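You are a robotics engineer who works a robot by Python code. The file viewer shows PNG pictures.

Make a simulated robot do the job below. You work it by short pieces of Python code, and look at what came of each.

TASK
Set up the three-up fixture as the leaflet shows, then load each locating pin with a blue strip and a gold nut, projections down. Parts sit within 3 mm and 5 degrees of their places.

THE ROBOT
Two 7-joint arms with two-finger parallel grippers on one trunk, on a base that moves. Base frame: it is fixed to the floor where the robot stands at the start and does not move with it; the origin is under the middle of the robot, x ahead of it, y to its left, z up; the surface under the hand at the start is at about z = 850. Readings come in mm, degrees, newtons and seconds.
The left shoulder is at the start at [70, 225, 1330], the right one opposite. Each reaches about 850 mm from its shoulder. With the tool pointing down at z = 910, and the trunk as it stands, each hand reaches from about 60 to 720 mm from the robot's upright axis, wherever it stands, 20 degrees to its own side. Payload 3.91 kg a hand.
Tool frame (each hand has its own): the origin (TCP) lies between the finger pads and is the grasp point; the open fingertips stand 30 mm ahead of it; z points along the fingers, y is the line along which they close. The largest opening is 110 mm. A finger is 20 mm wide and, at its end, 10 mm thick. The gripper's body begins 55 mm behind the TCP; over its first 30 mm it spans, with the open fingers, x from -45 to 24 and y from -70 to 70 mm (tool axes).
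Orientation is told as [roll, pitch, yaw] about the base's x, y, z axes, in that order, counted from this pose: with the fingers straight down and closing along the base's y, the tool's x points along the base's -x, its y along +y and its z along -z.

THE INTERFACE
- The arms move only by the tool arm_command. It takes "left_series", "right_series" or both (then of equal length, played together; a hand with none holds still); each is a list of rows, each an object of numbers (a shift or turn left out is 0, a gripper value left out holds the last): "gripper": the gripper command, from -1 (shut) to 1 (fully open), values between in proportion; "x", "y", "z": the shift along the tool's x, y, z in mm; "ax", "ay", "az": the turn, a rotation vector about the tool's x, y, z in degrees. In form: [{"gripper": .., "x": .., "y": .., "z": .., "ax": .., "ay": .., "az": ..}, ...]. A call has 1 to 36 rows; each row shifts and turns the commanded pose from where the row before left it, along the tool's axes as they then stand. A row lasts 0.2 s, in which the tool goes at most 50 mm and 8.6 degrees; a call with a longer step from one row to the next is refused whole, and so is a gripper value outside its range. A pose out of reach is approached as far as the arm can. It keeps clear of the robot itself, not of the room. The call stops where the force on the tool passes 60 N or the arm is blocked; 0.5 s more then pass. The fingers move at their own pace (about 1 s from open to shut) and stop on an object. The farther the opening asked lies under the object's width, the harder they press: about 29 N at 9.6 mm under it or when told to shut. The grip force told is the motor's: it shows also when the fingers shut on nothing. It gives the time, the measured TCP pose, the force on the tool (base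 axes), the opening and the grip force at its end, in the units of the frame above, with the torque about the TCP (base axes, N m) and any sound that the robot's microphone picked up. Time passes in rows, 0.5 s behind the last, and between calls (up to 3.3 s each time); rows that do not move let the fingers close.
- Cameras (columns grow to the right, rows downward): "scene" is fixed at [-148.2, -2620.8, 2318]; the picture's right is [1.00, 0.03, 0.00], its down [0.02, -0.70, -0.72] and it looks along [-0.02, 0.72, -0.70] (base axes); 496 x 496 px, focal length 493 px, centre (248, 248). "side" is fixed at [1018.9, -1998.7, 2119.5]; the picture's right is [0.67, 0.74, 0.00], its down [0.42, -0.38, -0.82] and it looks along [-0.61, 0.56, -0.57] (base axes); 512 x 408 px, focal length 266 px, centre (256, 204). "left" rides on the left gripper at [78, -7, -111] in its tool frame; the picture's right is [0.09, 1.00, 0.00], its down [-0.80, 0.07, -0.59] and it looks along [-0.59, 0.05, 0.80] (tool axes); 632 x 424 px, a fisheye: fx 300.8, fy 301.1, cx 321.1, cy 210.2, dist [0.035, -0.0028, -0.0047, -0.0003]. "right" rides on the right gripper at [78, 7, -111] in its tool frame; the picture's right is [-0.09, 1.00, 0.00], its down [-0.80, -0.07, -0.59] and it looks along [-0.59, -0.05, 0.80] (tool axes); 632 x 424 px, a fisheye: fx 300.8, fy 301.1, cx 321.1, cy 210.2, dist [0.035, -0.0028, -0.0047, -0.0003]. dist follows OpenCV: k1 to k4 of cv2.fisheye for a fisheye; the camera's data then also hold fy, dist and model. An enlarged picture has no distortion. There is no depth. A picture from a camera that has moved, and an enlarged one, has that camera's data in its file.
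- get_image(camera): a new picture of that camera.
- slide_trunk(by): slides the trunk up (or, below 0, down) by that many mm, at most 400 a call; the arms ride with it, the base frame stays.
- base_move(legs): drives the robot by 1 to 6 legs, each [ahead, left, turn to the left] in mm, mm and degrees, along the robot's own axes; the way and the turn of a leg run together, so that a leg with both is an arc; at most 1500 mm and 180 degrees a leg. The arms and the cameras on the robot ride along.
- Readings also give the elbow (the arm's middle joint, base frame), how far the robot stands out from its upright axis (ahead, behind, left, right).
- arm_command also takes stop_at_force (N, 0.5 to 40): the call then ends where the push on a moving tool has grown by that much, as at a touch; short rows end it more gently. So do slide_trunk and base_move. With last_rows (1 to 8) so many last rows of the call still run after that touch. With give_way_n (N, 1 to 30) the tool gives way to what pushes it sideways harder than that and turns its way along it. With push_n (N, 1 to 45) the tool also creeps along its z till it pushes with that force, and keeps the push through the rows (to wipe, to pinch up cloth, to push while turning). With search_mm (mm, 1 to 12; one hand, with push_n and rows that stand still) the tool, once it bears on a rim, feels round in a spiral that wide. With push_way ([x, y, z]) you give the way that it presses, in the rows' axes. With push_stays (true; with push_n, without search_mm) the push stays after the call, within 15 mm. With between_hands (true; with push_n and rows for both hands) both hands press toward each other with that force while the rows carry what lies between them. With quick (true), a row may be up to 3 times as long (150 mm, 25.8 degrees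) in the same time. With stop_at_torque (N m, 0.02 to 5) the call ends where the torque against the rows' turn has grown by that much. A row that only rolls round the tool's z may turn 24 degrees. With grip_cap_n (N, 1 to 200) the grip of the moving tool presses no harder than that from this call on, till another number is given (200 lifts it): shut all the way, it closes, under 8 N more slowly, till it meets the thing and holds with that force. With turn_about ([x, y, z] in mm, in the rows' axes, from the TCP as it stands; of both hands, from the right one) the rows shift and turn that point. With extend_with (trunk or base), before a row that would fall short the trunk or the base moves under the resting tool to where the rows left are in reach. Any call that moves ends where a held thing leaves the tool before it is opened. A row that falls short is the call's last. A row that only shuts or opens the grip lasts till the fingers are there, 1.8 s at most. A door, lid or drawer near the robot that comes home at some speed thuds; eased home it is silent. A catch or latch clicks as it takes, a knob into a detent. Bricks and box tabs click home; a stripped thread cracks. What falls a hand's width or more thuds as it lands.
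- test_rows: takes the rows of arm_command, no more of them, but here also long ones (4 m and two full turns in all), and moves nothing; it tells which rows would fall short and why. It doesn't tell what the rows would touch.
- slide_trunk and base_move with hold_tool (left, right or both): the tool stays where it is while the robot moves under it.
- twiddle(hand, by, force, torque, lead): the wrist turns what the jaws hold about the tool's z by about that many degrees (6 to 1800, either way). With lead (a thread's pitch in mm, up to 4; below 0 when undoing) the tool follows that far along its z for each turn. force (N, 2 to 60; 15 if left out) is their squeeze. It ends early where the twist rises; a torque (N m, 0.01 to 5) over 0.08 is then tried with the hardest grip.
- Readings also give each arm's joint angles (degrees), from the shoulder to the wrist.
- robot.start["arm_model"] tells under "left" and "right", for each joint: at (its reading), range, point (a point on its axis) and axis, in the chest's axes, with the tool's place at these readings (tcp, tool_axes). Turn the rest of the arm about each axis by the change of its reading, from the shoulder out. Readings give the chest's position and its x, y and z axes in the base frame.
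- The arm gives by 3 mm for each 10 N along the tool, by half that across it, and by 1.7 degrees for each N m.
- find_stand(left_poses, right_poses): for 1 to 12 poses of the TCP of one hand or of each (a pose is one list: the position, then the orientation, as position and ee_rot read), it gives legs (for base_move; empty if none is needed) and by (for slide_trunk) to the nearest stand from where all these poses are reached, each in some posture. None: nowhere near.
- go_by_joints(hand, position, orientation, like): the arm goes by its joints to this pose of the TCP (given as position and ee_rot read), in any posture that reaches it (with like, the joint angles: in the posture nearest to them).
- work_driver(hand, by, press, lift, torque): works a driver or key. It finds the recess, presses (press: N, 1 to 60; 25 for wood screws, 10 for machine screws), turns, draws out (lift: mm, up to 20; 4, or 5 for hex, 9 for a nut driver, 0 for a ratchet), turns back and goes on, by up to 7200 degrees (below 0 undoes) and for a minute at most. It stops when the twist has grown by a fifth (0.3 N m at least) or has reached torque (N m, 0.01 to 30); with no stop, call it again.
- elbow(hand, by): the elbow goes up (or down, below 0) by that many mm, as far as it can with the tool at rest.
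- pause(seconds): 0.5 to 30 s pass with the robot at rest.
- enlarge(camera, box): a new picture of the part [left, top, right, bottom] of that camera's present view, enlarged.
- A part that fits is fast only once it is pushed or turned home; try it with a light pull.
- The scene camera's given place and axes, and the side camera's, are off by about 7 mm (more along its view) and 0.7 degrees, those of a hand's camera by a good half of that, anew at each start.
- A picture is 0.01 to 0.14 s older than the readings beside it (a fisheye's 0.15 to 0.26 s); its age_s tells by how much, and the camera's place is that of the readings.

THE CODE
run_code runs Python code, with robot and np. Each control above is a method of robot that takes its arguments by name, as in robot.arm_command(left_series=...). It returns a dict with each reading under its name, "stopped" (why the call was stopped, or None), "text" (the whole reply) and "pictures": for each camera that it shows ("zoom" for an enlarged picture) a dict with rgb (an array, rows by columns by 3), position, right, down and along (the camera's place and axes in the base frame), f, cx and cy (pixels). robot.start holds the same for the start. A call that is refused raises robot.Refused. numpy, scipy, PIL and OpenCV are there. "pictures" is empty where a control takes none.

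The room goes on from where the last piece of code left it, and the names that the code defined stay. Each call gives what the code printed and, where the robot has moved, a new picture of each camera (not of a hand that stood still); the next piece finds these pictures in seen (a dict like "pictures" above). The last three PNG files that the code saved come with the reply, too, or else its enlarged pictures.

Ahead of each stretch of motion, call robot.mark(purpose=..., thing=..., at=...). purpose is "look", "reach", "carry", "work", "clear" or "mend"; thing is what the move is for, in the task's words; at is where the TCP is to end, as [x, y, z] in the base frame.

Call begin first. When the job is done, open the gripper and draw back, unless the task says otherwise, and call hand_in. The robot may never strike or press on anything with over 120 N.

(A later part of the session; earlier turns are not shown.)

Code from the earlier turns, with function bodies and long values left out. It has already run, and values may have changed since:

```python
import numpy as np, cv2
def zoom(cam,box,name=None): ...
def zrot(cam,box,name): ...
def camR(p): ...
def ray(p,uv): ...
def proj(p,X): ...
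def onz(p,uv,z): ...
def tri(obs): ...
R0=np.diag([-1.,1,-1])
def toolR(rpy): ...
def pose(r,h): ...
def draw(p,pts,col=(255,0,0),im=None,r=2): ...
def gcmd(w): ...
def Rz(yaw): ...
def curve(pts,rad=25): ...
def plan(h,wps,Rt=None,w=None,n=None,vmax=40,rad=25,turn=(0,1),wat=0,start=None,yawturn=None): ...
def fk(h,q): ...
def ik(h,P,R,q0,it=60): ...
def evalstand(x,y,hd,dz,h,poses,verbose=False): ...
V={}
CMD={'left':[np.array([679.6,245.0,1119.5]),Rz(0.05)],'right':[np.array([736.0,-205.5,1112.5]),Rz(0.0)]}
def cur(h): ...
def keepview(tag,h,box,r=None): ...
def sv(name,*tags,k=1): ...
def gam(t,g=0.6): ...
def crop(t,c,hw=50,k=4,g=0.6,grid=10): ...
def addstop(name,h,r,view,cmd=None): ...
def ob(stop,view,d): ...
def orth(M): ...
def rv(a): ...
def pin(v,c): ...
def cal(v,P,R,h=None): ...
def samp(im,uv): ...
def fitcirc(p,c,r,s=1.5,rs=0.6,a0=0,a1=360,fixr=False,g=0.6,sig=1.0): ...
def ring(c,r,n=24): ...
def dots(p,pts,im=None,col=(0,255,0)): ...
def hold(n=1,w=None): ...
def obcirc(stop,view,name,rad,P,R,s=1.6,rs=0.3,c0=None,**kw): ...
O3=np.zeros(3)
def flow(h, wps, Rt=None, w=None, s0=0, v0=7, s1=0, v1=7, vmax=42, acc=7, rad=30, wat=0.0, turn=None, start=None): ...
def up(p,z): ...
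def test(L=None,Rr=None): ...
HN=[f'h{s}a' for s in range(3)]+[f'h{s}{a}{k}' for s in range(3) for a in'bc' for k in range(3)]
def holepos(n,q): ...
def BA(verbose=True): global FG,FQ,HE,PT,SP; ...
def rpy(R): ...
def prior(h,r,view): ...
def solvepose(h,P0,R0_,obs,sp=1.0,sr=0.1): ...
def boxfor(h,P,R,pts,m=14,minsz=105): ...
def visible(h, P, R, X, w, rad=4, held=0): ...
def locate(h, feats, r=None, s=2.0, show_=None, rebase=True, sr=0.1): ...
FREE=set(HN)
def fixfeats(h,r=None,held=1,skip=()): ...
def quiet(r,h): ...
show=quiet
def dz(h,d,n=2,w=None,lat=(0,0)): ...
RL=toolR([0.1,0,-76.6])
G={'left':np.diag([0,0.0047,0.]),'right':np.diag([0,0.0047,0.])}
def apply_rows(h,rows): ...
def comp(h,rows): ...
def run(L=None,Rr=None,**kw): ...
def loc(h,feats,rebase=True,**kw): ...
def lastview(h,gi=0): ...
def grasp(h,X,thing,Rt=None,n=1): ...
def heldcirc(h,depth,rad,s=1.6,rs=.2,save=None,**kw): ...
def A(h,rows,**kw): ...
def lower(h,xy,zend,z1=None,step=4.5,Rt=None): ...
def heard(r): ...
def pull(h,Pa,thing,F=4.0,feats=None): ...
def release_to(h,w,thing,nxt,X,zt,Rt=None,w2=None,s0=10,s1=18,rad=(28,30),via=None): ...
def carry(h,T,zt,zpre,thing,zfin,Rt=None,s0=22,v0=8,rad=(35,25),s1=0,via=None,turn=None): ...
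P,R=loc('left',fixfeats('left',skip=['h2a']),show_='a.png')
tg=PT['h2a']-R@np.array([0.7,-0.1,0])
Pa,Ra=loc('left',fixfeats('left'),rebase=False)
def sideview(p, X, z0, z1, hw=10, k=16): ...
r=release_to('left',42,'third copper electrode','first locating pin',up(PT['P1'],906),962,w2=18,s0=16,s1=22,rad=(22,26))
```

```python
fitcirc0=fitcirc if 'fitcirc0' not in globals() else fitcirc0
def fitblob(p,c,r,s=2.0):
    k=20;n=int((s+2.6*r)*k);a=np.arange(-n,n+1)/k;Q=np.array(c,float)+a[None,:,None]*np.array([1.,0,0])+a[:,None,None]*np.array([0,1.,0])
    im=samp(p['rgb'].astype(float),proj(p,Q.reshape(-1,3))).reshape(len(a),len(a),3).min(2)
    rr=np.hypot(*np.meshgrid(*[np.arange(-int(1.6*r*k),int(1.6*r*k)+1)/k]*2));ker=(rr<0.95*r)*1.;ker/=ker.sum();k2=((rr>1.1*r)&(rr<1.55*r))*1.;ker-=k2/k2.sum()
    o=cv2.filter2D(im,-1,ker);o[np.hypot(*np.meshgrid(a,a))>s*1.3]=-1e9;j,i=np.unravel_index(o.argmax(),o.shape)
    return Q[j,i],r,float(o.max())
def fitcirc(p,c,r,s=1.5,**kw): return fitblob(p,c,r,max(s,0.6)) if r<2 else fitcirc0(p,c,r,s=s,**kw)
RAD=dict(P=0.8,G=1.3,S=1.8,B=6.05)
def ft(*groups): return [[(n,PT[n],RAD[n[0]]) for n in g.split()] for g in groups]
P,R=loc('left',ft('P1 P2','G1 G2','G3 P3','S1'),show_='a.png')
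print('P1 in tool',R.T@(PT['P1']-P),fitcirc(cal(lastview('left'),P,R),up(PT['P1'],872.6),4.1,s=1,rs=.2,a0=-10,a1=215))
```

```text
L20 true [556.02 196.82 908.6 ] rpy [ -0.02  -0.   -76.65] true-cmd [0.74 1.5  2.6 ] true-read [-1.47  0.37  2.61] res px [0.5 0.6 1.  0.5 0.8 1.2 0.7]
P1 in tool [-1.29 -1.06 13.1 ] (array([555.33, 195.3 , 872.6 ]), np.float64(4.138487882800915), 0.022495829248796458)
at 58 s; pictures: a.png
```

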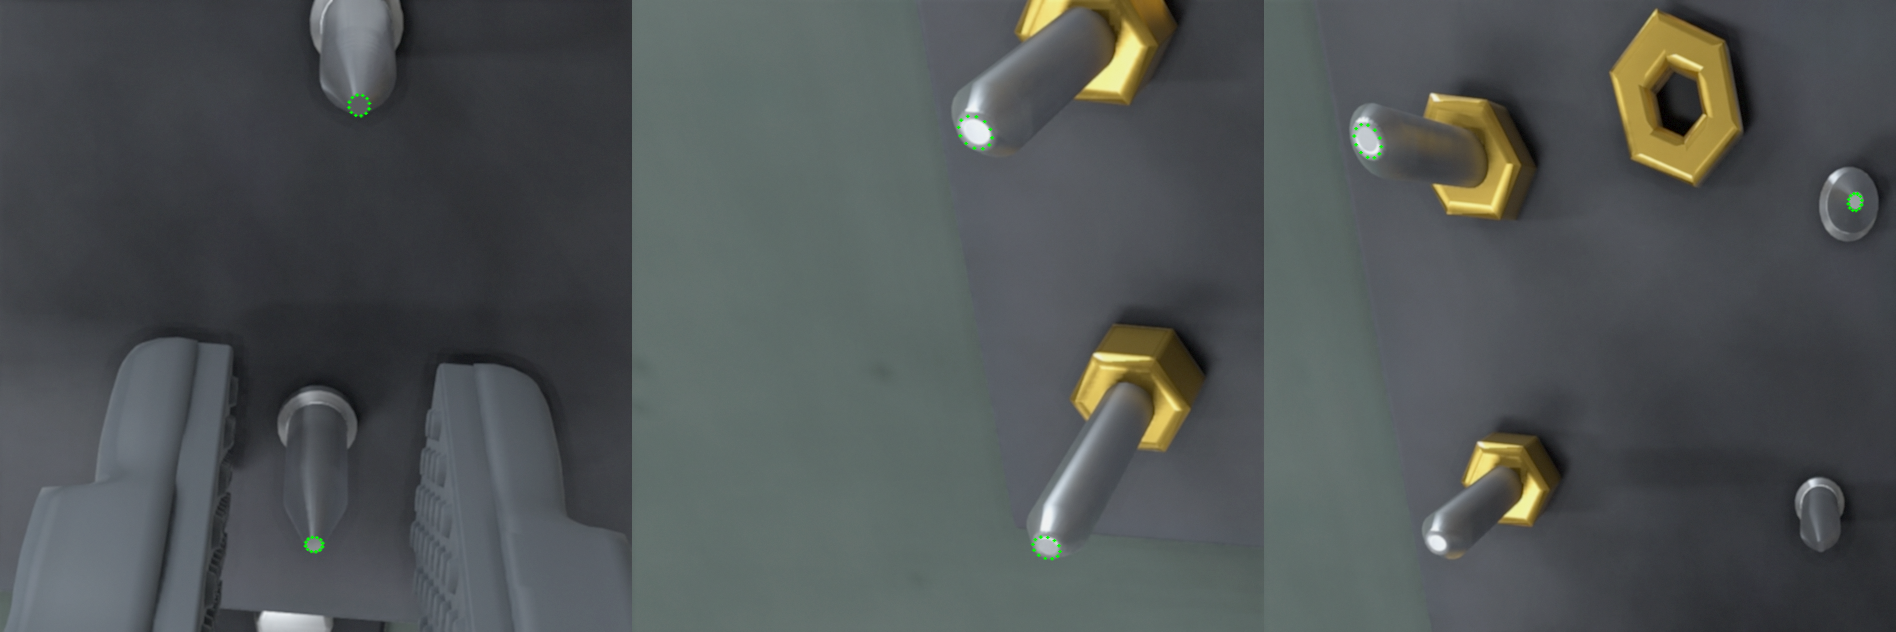

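```python
import io,contextlib
def BAq(last=3):
    b=io.StringIO()
    with contextlib.redirect_stdout(b): BA()
    L=b.getvalue().strip().split('\n');print('\n'.join(L[:1]+L[-last-1:]))
BAq()
for n in('P1','P2','P3','B1','G1','G2','G3','G4','S1','K1','K2'):print(n,PT[n])
P,R=SP['L20'];print('P1 in tool',R.T@(PT['P1']-P))
sv('a.png',dots(cal('t1',P,R),np.r_[ring(up(PT['P1'],872.6),4.1),[P+R@[x,y,30] for x in(-9.76,9.76) for y in(-10.05,10.05)]]))
```

```text
rms 0.43312460090638855 1.4806079913327679 HE [-1.98  0.94  1.84 -0.07  0.28  0.09  1.56 -1.93 -3.6   0.07  0.07  0.2 ] finger [ 0.9   9.76 30.03] FQ [647.21 -19.21 889.54  13.33  84.92  17.5   35.9   67.85]
L18 [627.82  62.75 924.79] [-0.18 -0.95 -0.41 -0.02 -0.13  0.  ] rpy [  0.12   0.05 -76.5 ] [-0.11  0.05  7.29]
L19 [627.85  62.72 924.55] [-0.15 -0.88 -0.55 -0.03 -0.11  0.  ] rpy [  0.09   0.04 -76.5 ] [-0.09  0.02 -2.42]
L20 [556.18 196.69 908.21] [-1.32  0.29  2.41  0.02 -0.04 -0.05] rpy [ -0.06   0.11 -76.65] [0.9  1.37 2.21]
big [('L0a', 'S3', array([-2.2, -0.6])), ('L2b', 'G4', array([-2., -1.]))]
P1 [555.43 195.25 895.26]
P2 [546.27 234.22 895.46]
P3 [537.05 273.22 895.54]
B1 [527.58 312.01 892.83]
G1 [506.59 183.76 909.28]
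G2 [497.44 222.68 909.32]
G3 [488.26 261.61 909.24]
G4 [479.21 300.53 909.45]
S1 [609.83 204.08 884.45]
K1 [493.45 156.07 869.94]
K2 [638.87 190.2  870.62]
P1 in tool [-1.25 -1.05 12.95]
at 58 s; pictures: a.png
```

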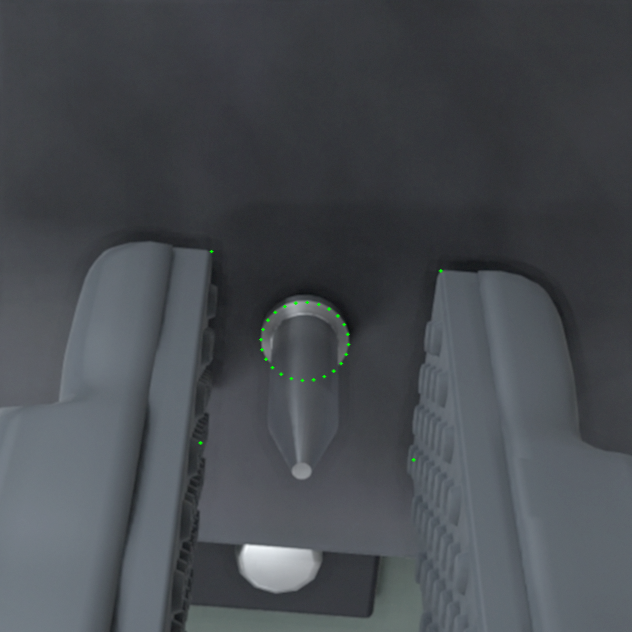

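```python
CMD['left'][0]=P.copy()
r=grasp('left',PT['P1']+[0,0,10.8],'first locating pin',n=2)
P,R=loc('left',ft('P2','G1 G2','G3 P3','S1'),rebase=False)
print('pin home in tool',R.T@(PT['P1']-P))
def heldpin(depth,save='b.png'):
    keepview('held','left',[268,125,373,230]);p=cal('held',O3,R0)
    c,_,e=fitblob(p,[0,0,-depth],0.8,1.6);c2,r2,e2=fitcirc0(p,c-[0,0,22.9],4.12,s=0.6,rs=0,fixr=True,a0=-70,a1=250) 
    print('tip in tool',R0.T@c,'flange',R0.T@c2,round(e2,3));sv(save,dots(p,np.r_[ring(c,.8,8),ring(c2,4.12)]));return R0.T@c,R0.T@c2
dP=(R.T@(PT['P1']-P))[2]
heldpin(dP)
```

```text
left t 59.8 pos [555.2, 194.9, 905.2] rot [-0.1, 0.1, -76.5] F [1.1, 0.0, 1.2] T [0.02, -0.02, 0.03] w 4.7 gf 29.5 stopped None 
   cmd [555.43 195.25 906.06] meas-cmd [-0.23 -0.35 -0.86]
L21 true [555.57 194.04 904.28] rpy [ -0.04   0.05 -76.54] true-cmd [ 0.15 -1.21 -1.78] true-read [-0.08 -0.39 -1.  ] res px [0.1 0.4 0.5 0.8 0.1 0.4]
pin home in tool [1.2  0.15 9.02]
tip in tool [ 1.85 -0.95  9.02] flange [ 1.06 -0.15 31.92] 0.188
at 60 s; pictures: scene, left, side, b.png
```

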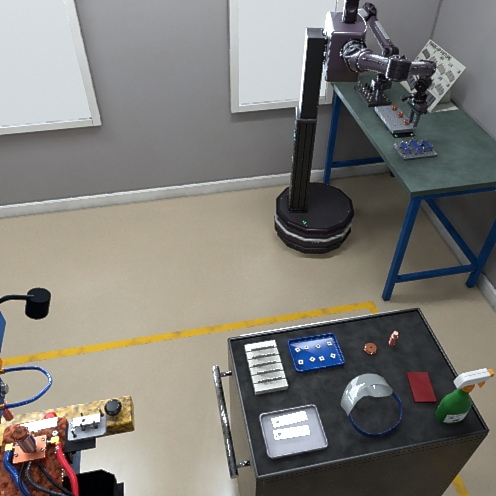

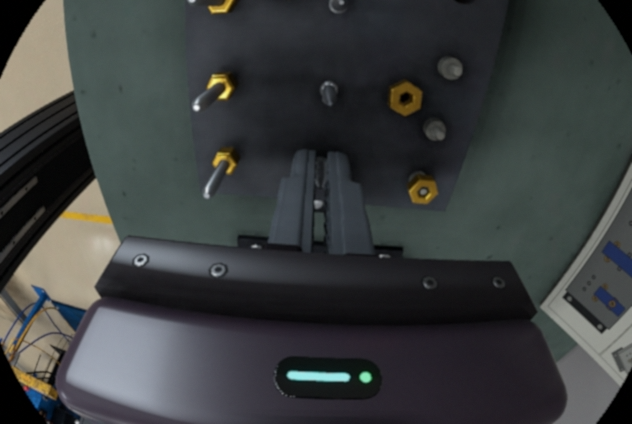

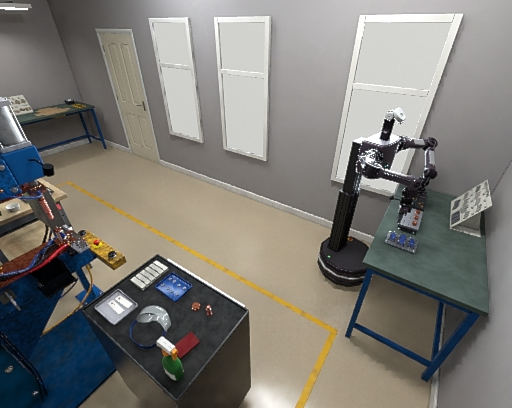

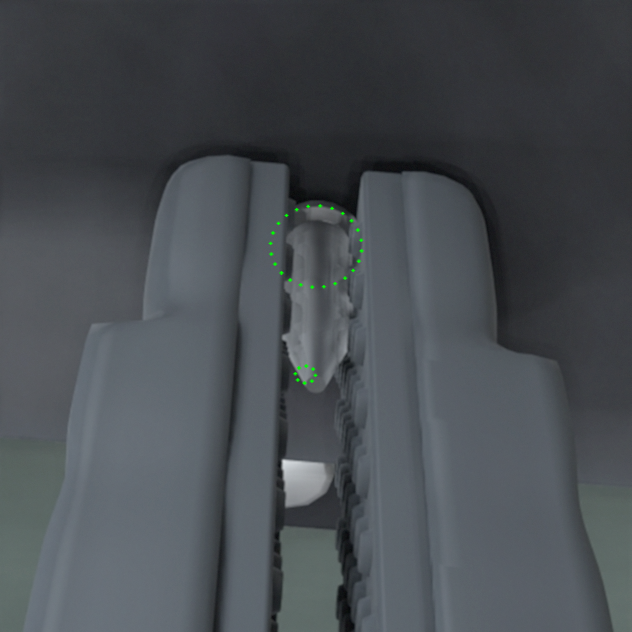

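```python
CMD['left'][0]=P.copy();tP=np.array([1.13,-0.05,0]);held0=V['held']
def carry(h,T,zt,zpre,thing,zfin,Rt=None,s0=22,v0=8,rad=(35,25),s1=0,via=None,turn=None,still=1):
    rows=flow(h,[up(cur(h)[0],zt)]+(via or [])+[up(T,zt),up(T,zpre)],RL if Rt is None else Rt,s0=s0,v0=v0,s1=s1,rad=list(rad) if via is None else 25,turn=turn);test(**{'L' if h=='left' else 'Rr':rows})
    robot.mark(purpose='carry',thing=thing,at=[float(x) for x in up(T,zfin)]);return A(h,rows+hold(still))
r=carry('left',PT['h0a']-RL@tP,980,964,'first locating pin',944.5,s0=16,rad=(45,25),still=0)
P,R=loc('left',fixfeats('left',held=0),rebase=False)
r=robot.pause(seconds=0.5);show(r,'left')
P,R=loc('left',fixfeats('left',held=0))
keepview('held','left',[268,105,373,210]);keepview('R22','right',[470,165,545,240]);sv('a.png',gam('held'),gam('R22'))
```

```text
left t 63.7 pos [666.2, -102.6, 962.8] rot [-0.1, 0.1, -76.5] F [0.1, -0.6, -0.3] T [0.0, -0.02, -0.01] w 4.7 gf 29.3 stopped None 
   cmd [ 667.1  -102.93  964.  ] meas-cmd [-0.9   0.33 -1.2 ]
L22 true [ 665.9  -102.45  963.42] rpy [ -0.07   0.12 -76.54] true-cmd [-1.2   0.48 -0.58] true-read [-0.81  0.03  0.55] res px [0.  0.1 0.1 0.3 0.2 0.2 0.3 0.1]
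left t 64.2 pos [666.2, -102.7, 962.8] rot [-0.1, 0.2, -76.5] F [-0.6, 0.1, 1.4] T [0.0, 0.01, 0.01] w 4.7 gf 28.8 stopped None 
L23 true [ 666.19 -102.64  962.69] rpy [ -0.06   0.17 -76.55] true-cmd [-0.91  0.29 -1.31] true-read [-0.5  -0.07 -0.15] res px [0.  0.1 0.2 0.5 0.4 0.3 0.3 0.1]
at 64 s; pictures: scene, left, side, a.png
```

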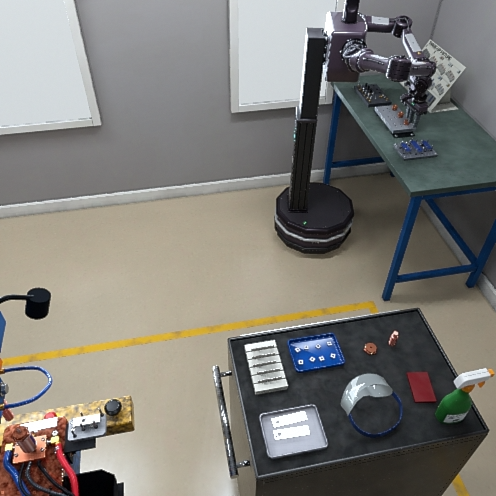

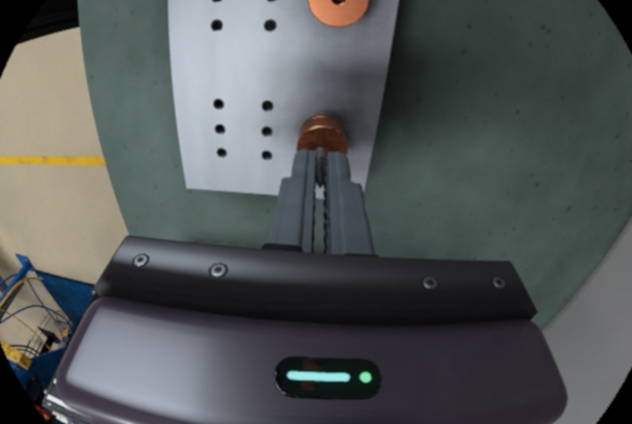

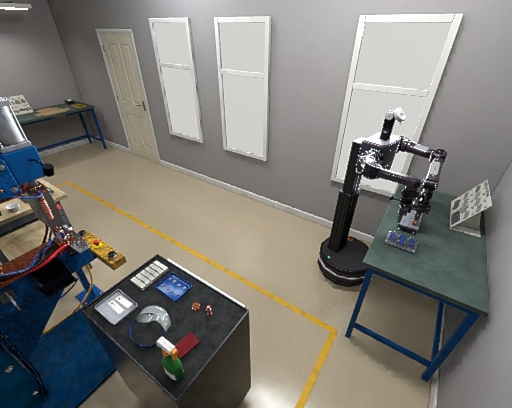

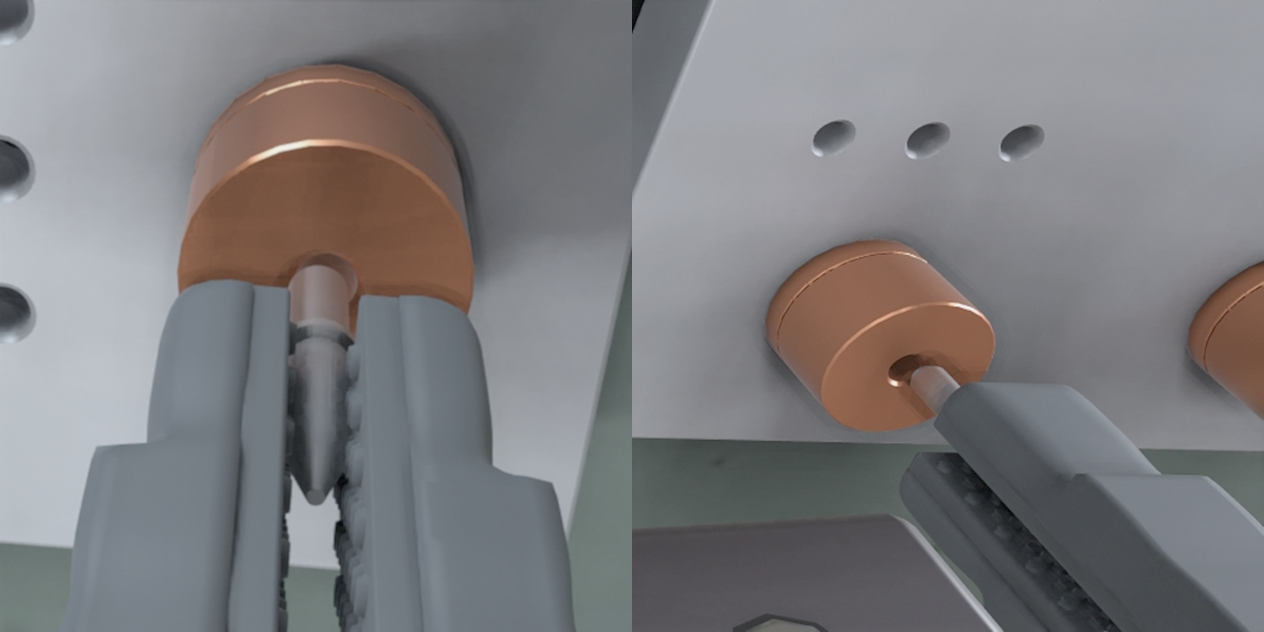

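```python
def locR(names=None,**kw):
    ns=[n for n in HN if n in FREE and (names is None or n in names)]
    return loc('right',[[(n,PT[n],3.8) for n in ns if n[1]==s_] for s_ in'012'],**kw)
PR,RR=locR([n for n in HN if n[2]=='c' or n[1]=='0'],rebase=True)
pl=cal('held',P,R);pr=cal('R22',PR,RR)
cl=fitcirc(pl,up(PT['h0a'],911.5),14.55,s=1,rs=0,fixr=True,a0=20,a1=190);cr=fitcirc(pr,up(PT['h0a'],911.5),14.55,s=1,rs=0,fixr=True,a0=130,a1=400)
print(cl,cr,PT['h0a']);print(tri([(pl,proj(pl,cl[0])),(pr,proj(pr,cr[0]))]))
ax=P+R@tP
pts=np.vstack([ring(ax+[0,0,-47],2.9,16),ring(ax+[0,0,-31.9],4.1,16),ring(ax+[0,0,-9],.8,6),ring(up(PT['h0a'],911.5),3.7,16)])
sv('a.png',crop(dots(pl,pts),(320,380),150,3,1,50),crop(dots(pr,pts),(290,380),75,6,1,50))
```

```text
R24 true [ 619.02 -341.18 1050.82] rpy [ 0.02  0.07 19.85] true-cmd [-0.98 -1.18  0.82] true-read [-0.49  0.31 -0.38] res px [0.1 0.2 0.2 0.2 0.2 0.1 0.1 0.1 0.1 0.1 0.1 0.2]
(array([ 666.59, -101.39,  911.5 ]), np.float64(14.55), 0.08531172844799334) (array([ 666.99, -101.77,  911.5 ]), np.float64(14.55), 0.049121343501194556) [ 666.79 -101.84  889.54]
(array([ 666.85, -101.56,  911.29]), [0.23262157940662959, 0.23262157940674413])
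at 64 s; pictures: a.png
```

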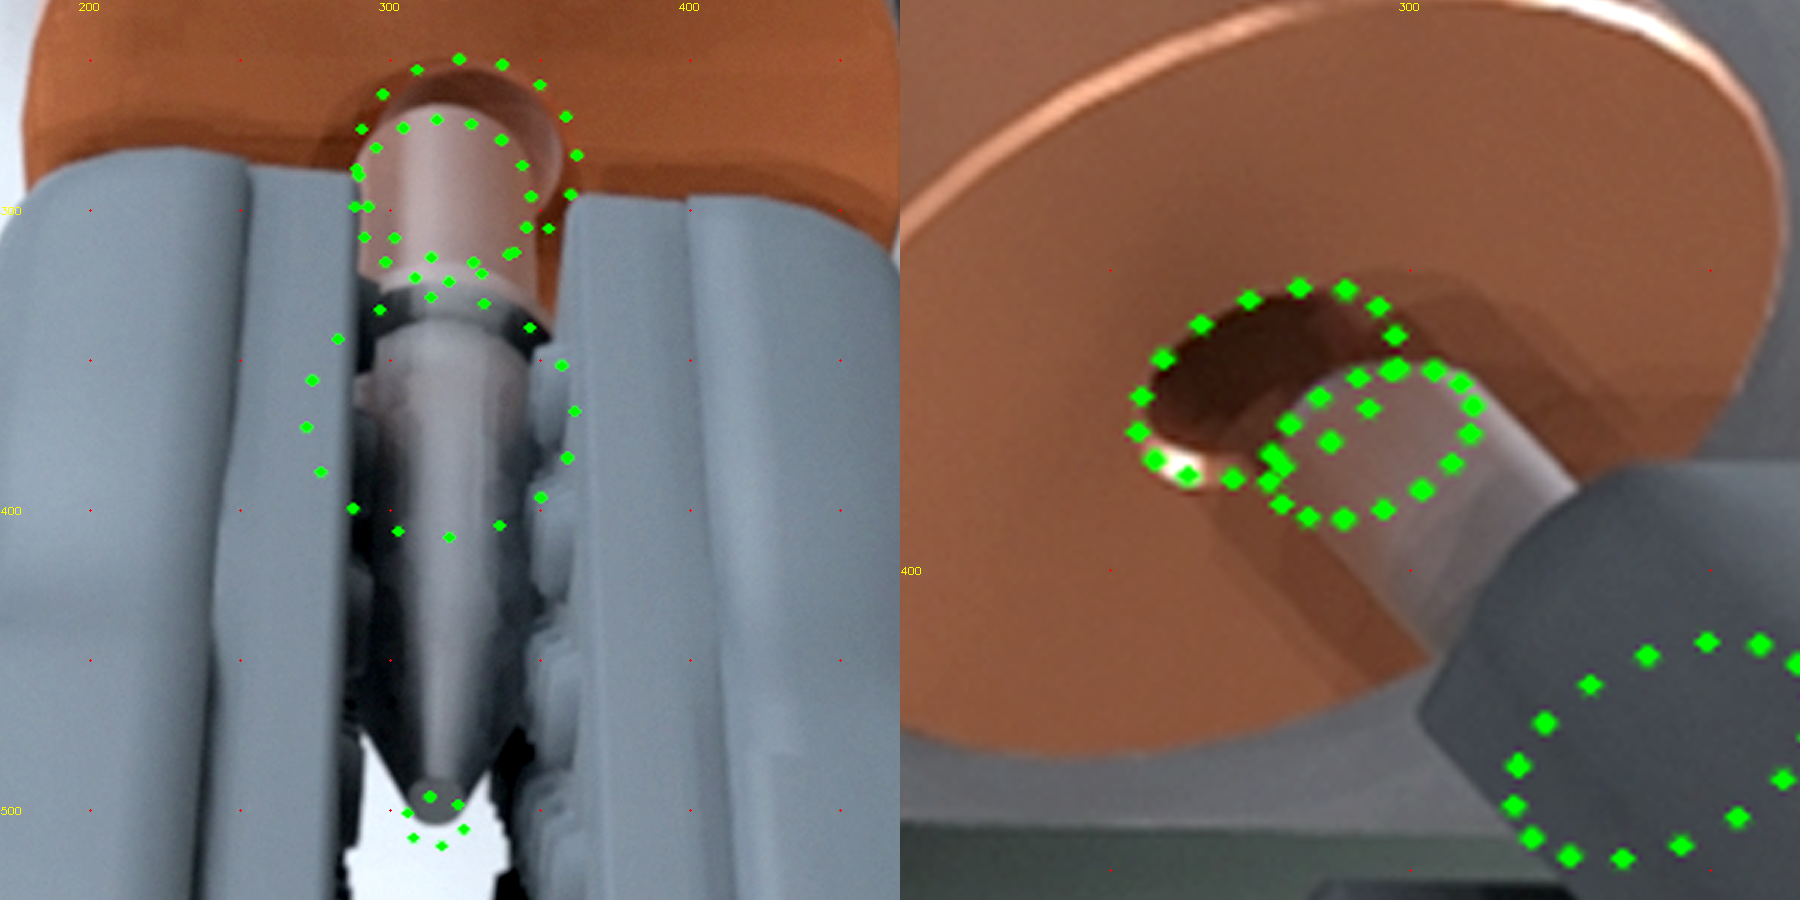

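```python
b=ax+[0,0,-47]
cl=fitcirc(pl,b,2.95,s=1,rs=0,fixr=True,a0=10,a1=195);cr=fitcirc(pr,b,2.95,s=1,rs=0,fixr=True,a0=150,a1=345)
X,e=tri([(pl,proj(pl,cl[0])),(pr,proj(pr,cr[0]))]);print(cl,cr,X,e,'in tool',R.T@(X-P))
keepview('held','left',[268,125,373,230])
sv('a.png',crop(held0['rgb'],(320,300),110,4,0.7,20),crop('held',(320,300),110,4,0.7,20))
```

```text
(array([ 665.69, -101.13,  915.69]), np.float64(2.95), 0.019060581830131058) (array([ 665.64, -101.45,  915.69]), np.float64(2.95), 0.10283926009350486) [ 665.74 -101.23  915.48] [0.011513549369477225, 0.011513549369147393] in tool [ 1.34 -0.07 47.21]
at 64 s; pictures: a.png
```

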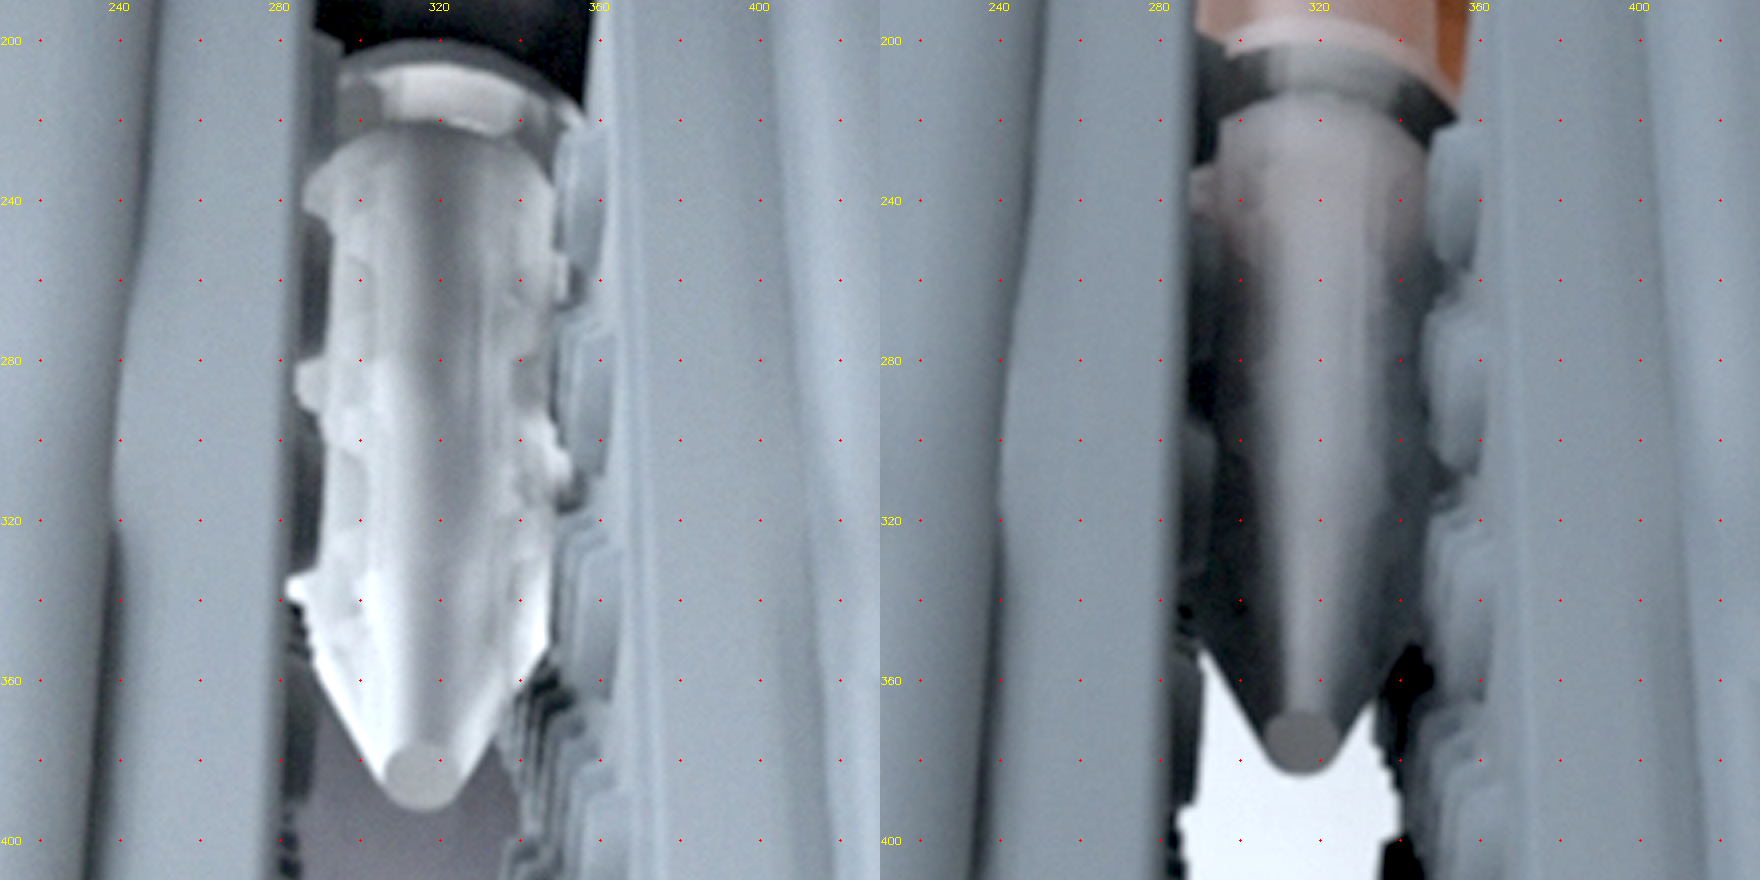

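```python
tP=np.array([1.34,-0.07,0]);tg=np.array([666.8,-101.7,0])-up(R@tP,0)
robot.mark(purpose='carry',thing='first locating pin',at=list(up(tg,945.3)))
r=A('left',lower('left',tg,949.5,z1=961.2,step=4),stop_at_force=5)
if not r['stopped']:
    robot.mark(purpose='work',thing='first locating pin',at=list(up(tg,945.3)))
    r=A('left',plan('left',[up(tg,939.5)],n=4)+hold(1),stop_at_force=20)
Pa,Ra=loc('left',fixfeats('left',held=0),rebase=False)
keepview('held','left',[268,125,373,230]);keepview('t','right',[470,165,545,240]);sv('a.png',gam('held'),gam('t'))
```

```text
left t 65.6 pos [667.7, -102.6, 950.7] rot [-0.1, 0.2, -76.5] F [-0.3, -0.3, -0.4] T [-0.01, -0.01, 0.0] w 4.9 gf 29.4 stopped None 
   cmd [ 667.18 -102.99  949.5 ] meas-cmd [0.52 0.39 1.2 ]
left t 66.7 pos [667.3, -102.8, 945.8] rot [0.0, 0.2, -76.5] F [-0.6, 1.5, 14.7] T [0.08, 0.05, 0.03] w 4.9 gf 28.9 stopped None 
   cmd [ 667.18 -102.99  939.5 ] meas-cmd [0.12 0.19 6.3 ]
L25 true [ 667.02 -103.36  945.36] rpy [  0.02   0.17 -76.5 ] true-cmd [-0.16 -0.38  5.86] true-read [-0.63 -0.31  0.02] res px [0.6 0.4 0.1 0.4 0.4 0.2 0.1 0.1]
at 67 s; pictures: scene, left, side, a.png
```

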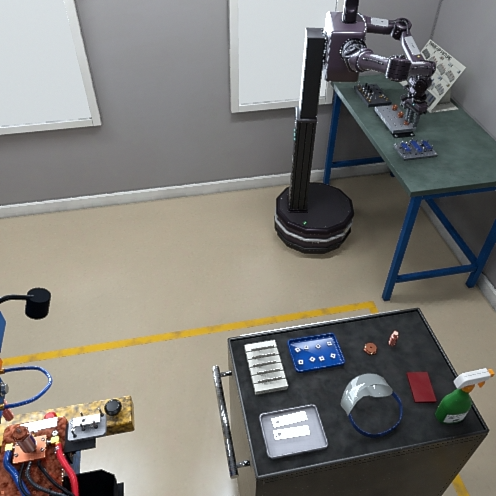

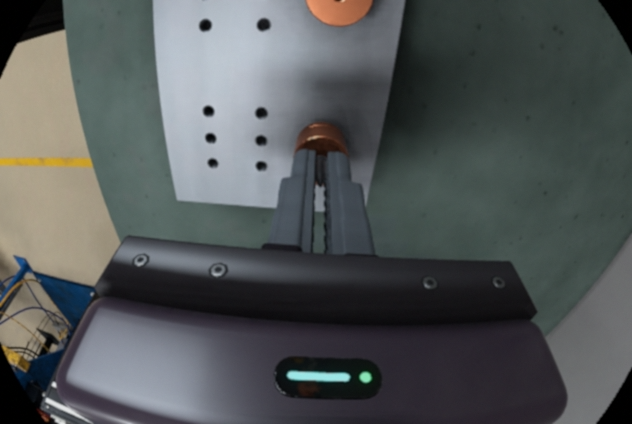

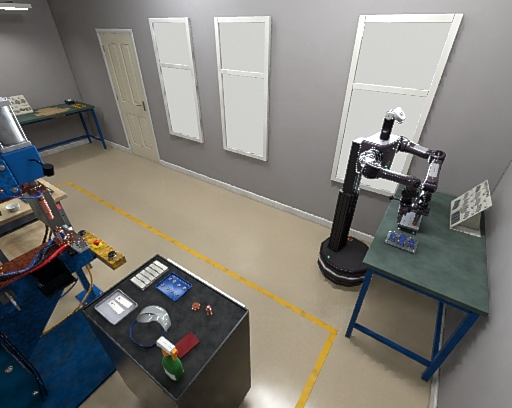

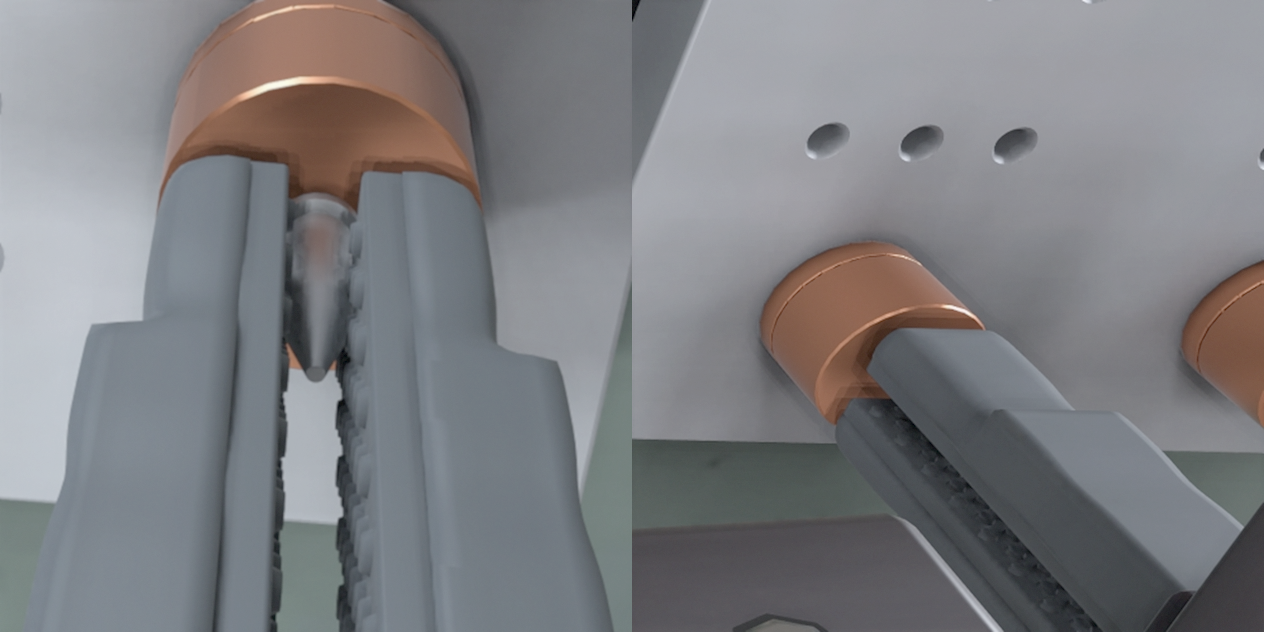

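```python
print(r['text'])
r,Pb=pull('left',Pa,'first locating pin',F=4,feats=fixfeats('left',held=0))
keepview('held','left',[268,125,373,230]);keepview('t','right',[470,165,545,240]);sv('a.png',gam('held'),gam('t'))
```

```text
clock: 66.7
left_position: [667.3, -102.8, 945.8]
left_ee_rot: [0.0, 0.2, -76.5]
left_force: [-0.6, 1.5, 14.7]
left_ft_torque: [0.08, 0.05, 0.03]
left_gripper_width: 4.9
left_grip_force: 28.9
left_joint angles: [87.8, 0.6, -111.8, 78.3, -68.2, 2.1, 92.1]
left_elbow: [584.1, 151.1, 1315.8]
right_position: [619.1, -340.5, 1051.7]
right_ee_rot: [0.0, 0.0, 19.8]
right_force: [-0.5, 0.0, -0.3]
right_ft_torque: [0.0, 0.0, 0.01]
right_gripper_width: 34.0
right_grip_force: 0.0
right_joint angles: [119.0, 61.9, -128.7, 119.8, -72.5, 5.2, 124.3]
right_elbow: [427.5, -536.0, 1399.9]
left joints allow a turn about the tool's z of: [290.0, -90.0]
trunk travel left (down, up): [-829.0, 111.0]
robot x, y, heading: [214.0, -57.5, 0.1]
stands out: [511.0, 265.0, 286.0, 562.0]
chest position: [219.3, -59.4, 1336.0]
chest axes: [[1.0, 0.0001, -0.0025], [-0.0001, 1.0, 0.0012], [0.0025, -0.0012, 1.0]]
left t 67.6 pos [667.0, -104.3, 948.1] rot [-0.1, 0.2, -76.5] F [0.1, 0.3, -0.1] T [0.04, -0.02, 0.0] w 4.9 gf 28.9 stopped None 
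   cmd [ 667.18 -102.99  947.23] meas-cmd [-0.18 -1.31  0.87]
L26 true [ 667.25 -103.47  946.37] rpy [  0.01   0.19 -76.51] true-cmd [ 0.07 -0.48 -0.86] true-read [ 0.56  0.87 -1.74] res px [0.3 0.5 0.2 0.2 1.  0.6 0.2 0.4]
rise 1.01
at 68 s; pictures: scene, side, a.png
```

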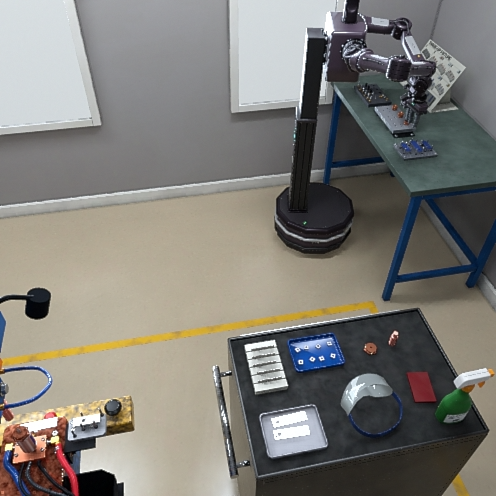

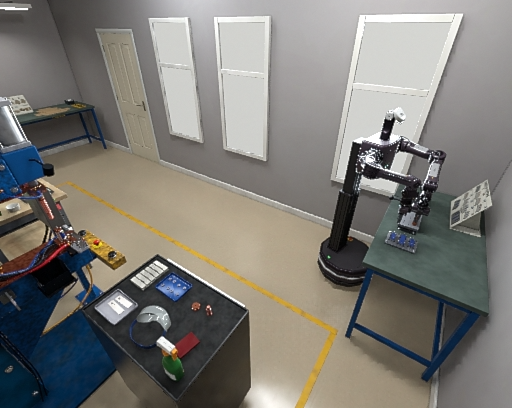

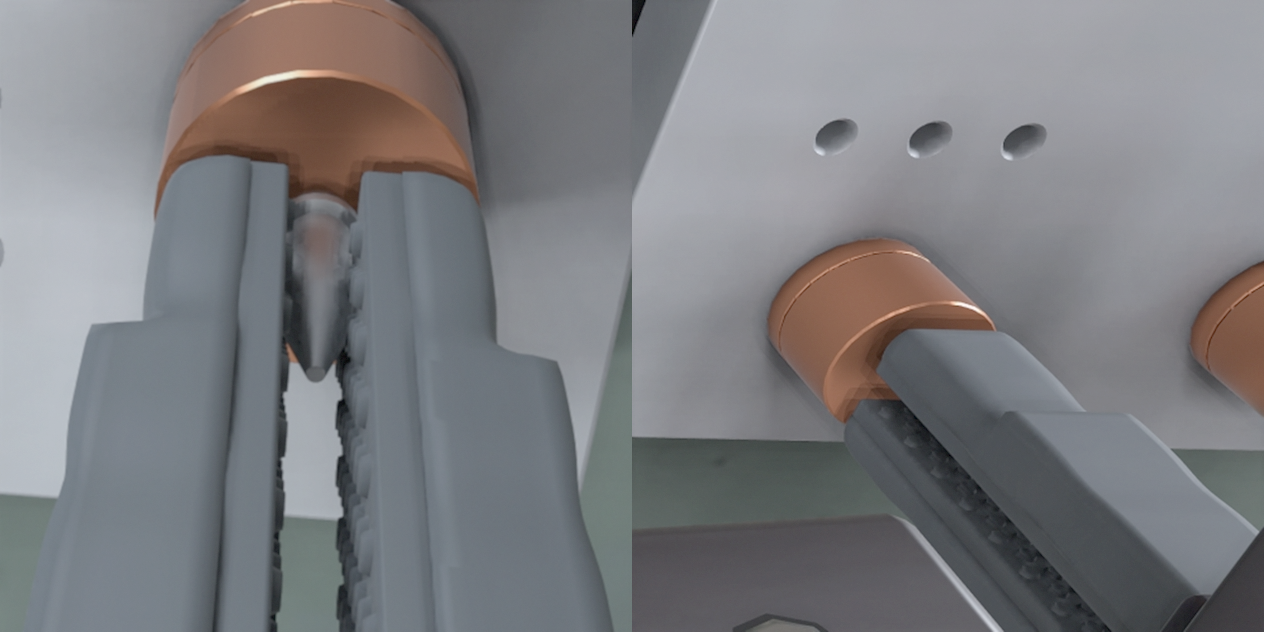

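```python
robot.mark(purpose='work',thing='first locating pin',at=list(Pa))
r=A('left',plan('left',[up(cur('left')[0],934.0)],n=5)+hold(2),stop_at_force=34)
Pc,Rc_=loc('left',fixfeats('left',held=0),rebase=False);print('deeper by',Pa[2]-Pc[2])
keepview('held','left',[268,125,373,230]);keepview('t','right',[470,165,545,240])
p=cal('held',Pc,Rc_);cE=fitcirc(p,up(PT['h0a'],911.4),14.55,s=.8,rs=0,fixr=True,a0=60,a1=150)[0];print(cE)
sv('a.png',crop(dots(p,np.r_[ring(up(PT['h0a'],911.4),4.1,36),ring(up(PT['h0a'],911.4),14.55,72),ring(up(PT['h0a'],935.4),.8,8)]),(320,230),170,3,1,20))
```

```text
left t 69.2 pos [667.5, -104.0, 944.7] rot [-0.2, 0.0, -76.5] F [-2.2, 1.8, 21.7] T [0.07, 0.04, 0.01] w 5.0 gf 29.2 stopped None 
   cmd [ 667.18 -102.99  934.  ] meas-cmd [ 0.32 -1.01 10.7 ]
L27 true [ 667.5  -103.64  943.2 ] rpy [ -0.06   0.04 -76.53] true-cmd [ 0.32 -0.65  9.2 ] true-read [ 0.29  0.56 -0.97] res px [0.3 0.4 0.1 0.6 0.1 0.1 0.1 0.1]
deeper by 2.1592716946064456
[ 666.91 -102.01  911.4 ]
at 69 s; pictures: scene, left, side, a.png
```

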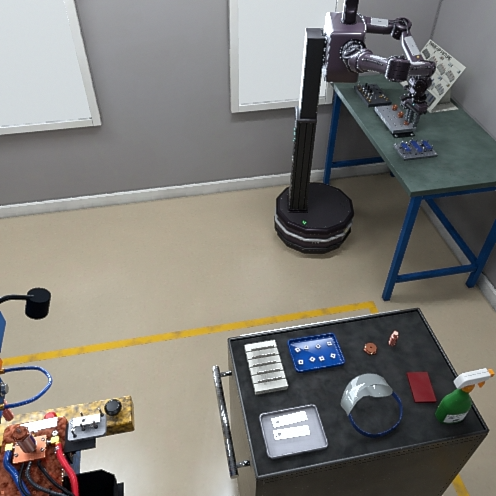

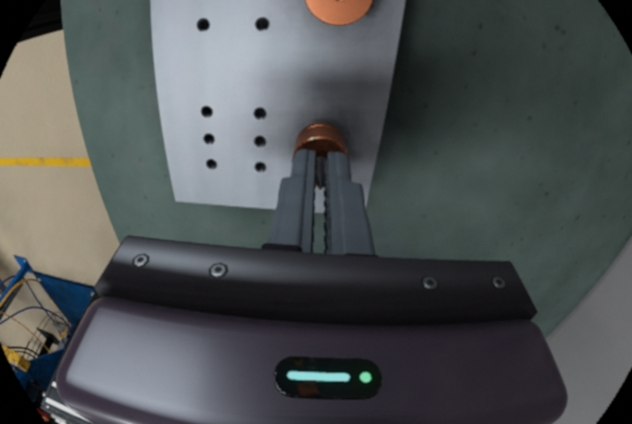

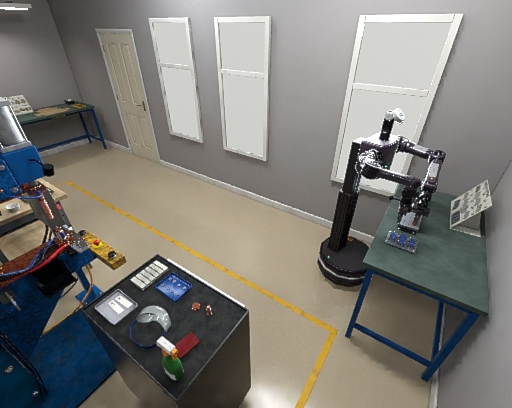

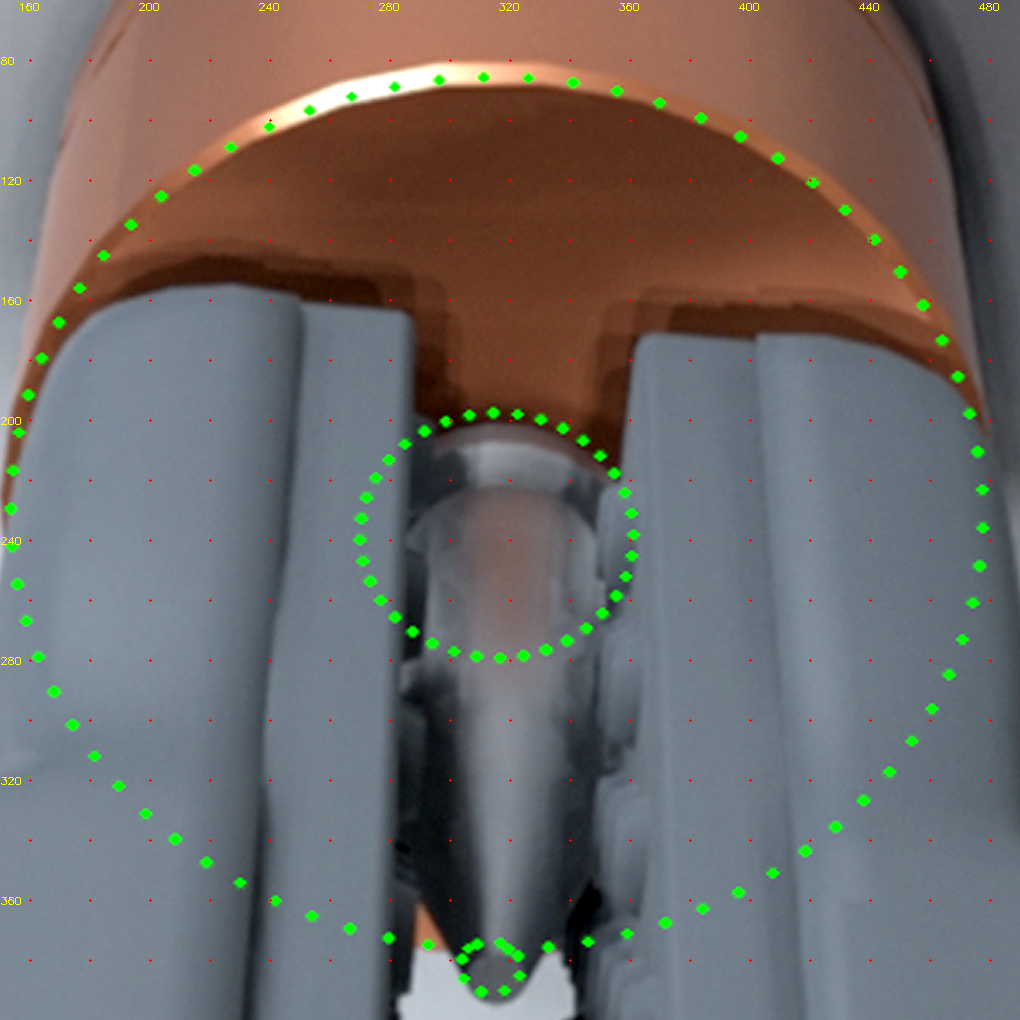

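```python
def release_to(h,w,thing,nxt,X,zt,Rt=None,w2=None,s0=10,s1=18,rad=(28,30),via=None,pre=None,still=1,wat=None):
    robot.mark(purpose='clear',thing=thing,at=list(up(cur(h)[0],zt)))
    A(h,(pre or [])+hold(1,w));P=cur(h)[0]
    rows=flow(h,[up(P,zt)]+(via or [])+[up(X,zt),X],RL if Rt is None else Rt,s0=s0,v0=10,s1=s1,v1=11,rad=list(rad) if via is None else 25,w=w2,wat=s0+25 if wat is None else wat,turn=(s0+8,s1+5));test(**{'L' if h=='left' else 'Rr':rows})
    robot.mark(purpose='reach',thing=nxt,at=[float(x) for x in X]);return A(h,rows+hold(still))
r=release_to('left',18,'first locating pin','second locating pin',PT['P2']+[0,0,11],985,s0=24,s1=22,rad=(18,40),pre=plan('left',[up(cur('left')[0],943.0)],n=2)+hold(1))
P,R=loc('left',ft('P2 P3','G2 G3','G4 B1'),show_='a.png');print(R.T@(PT['P2']-P))
keepview('t','right',[470,165,545,240]);sv('b.png',gam('t'))
```

```text
left t 70.5 pos [667.9, -104.2, 945.1] rot [0.1, 0.3, -76.6] F [0.6, -0.1, 0.3] T [0.05, -0.01, -0.01] w 18.1 gf 0.0 stopped None 
   cmd [ 667.18 -102.99  943.  ] meas-cmd [ 0.72 -1.21  2.1 ]
left t 75.4 pos [547.3, 233.1, 907.3] rot [0.1, 0.3, -76.6] F [0.2, 0.2, -0.5] T [0.03, -0.02, -0.01] w 18.1 gf 0.2 stopped None 
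   cmd [546.27 234.22 906.46] meas-cmd [ 1.03 -1.12  0.84]
L28 true [547.59 233.77 907.66] rpy [  0.14   0.26 -76.74] true-cmd [ 1.32 -0.45  1.2 ] true-read [0.24 0.14 0.11] res px [ 0.4 10.4  0.2  1.9  0.2  3.7]
[ 0.69 -1.21 12.2 ]
at 75 s; pictures: scene, left, side, a.png, b.png
```

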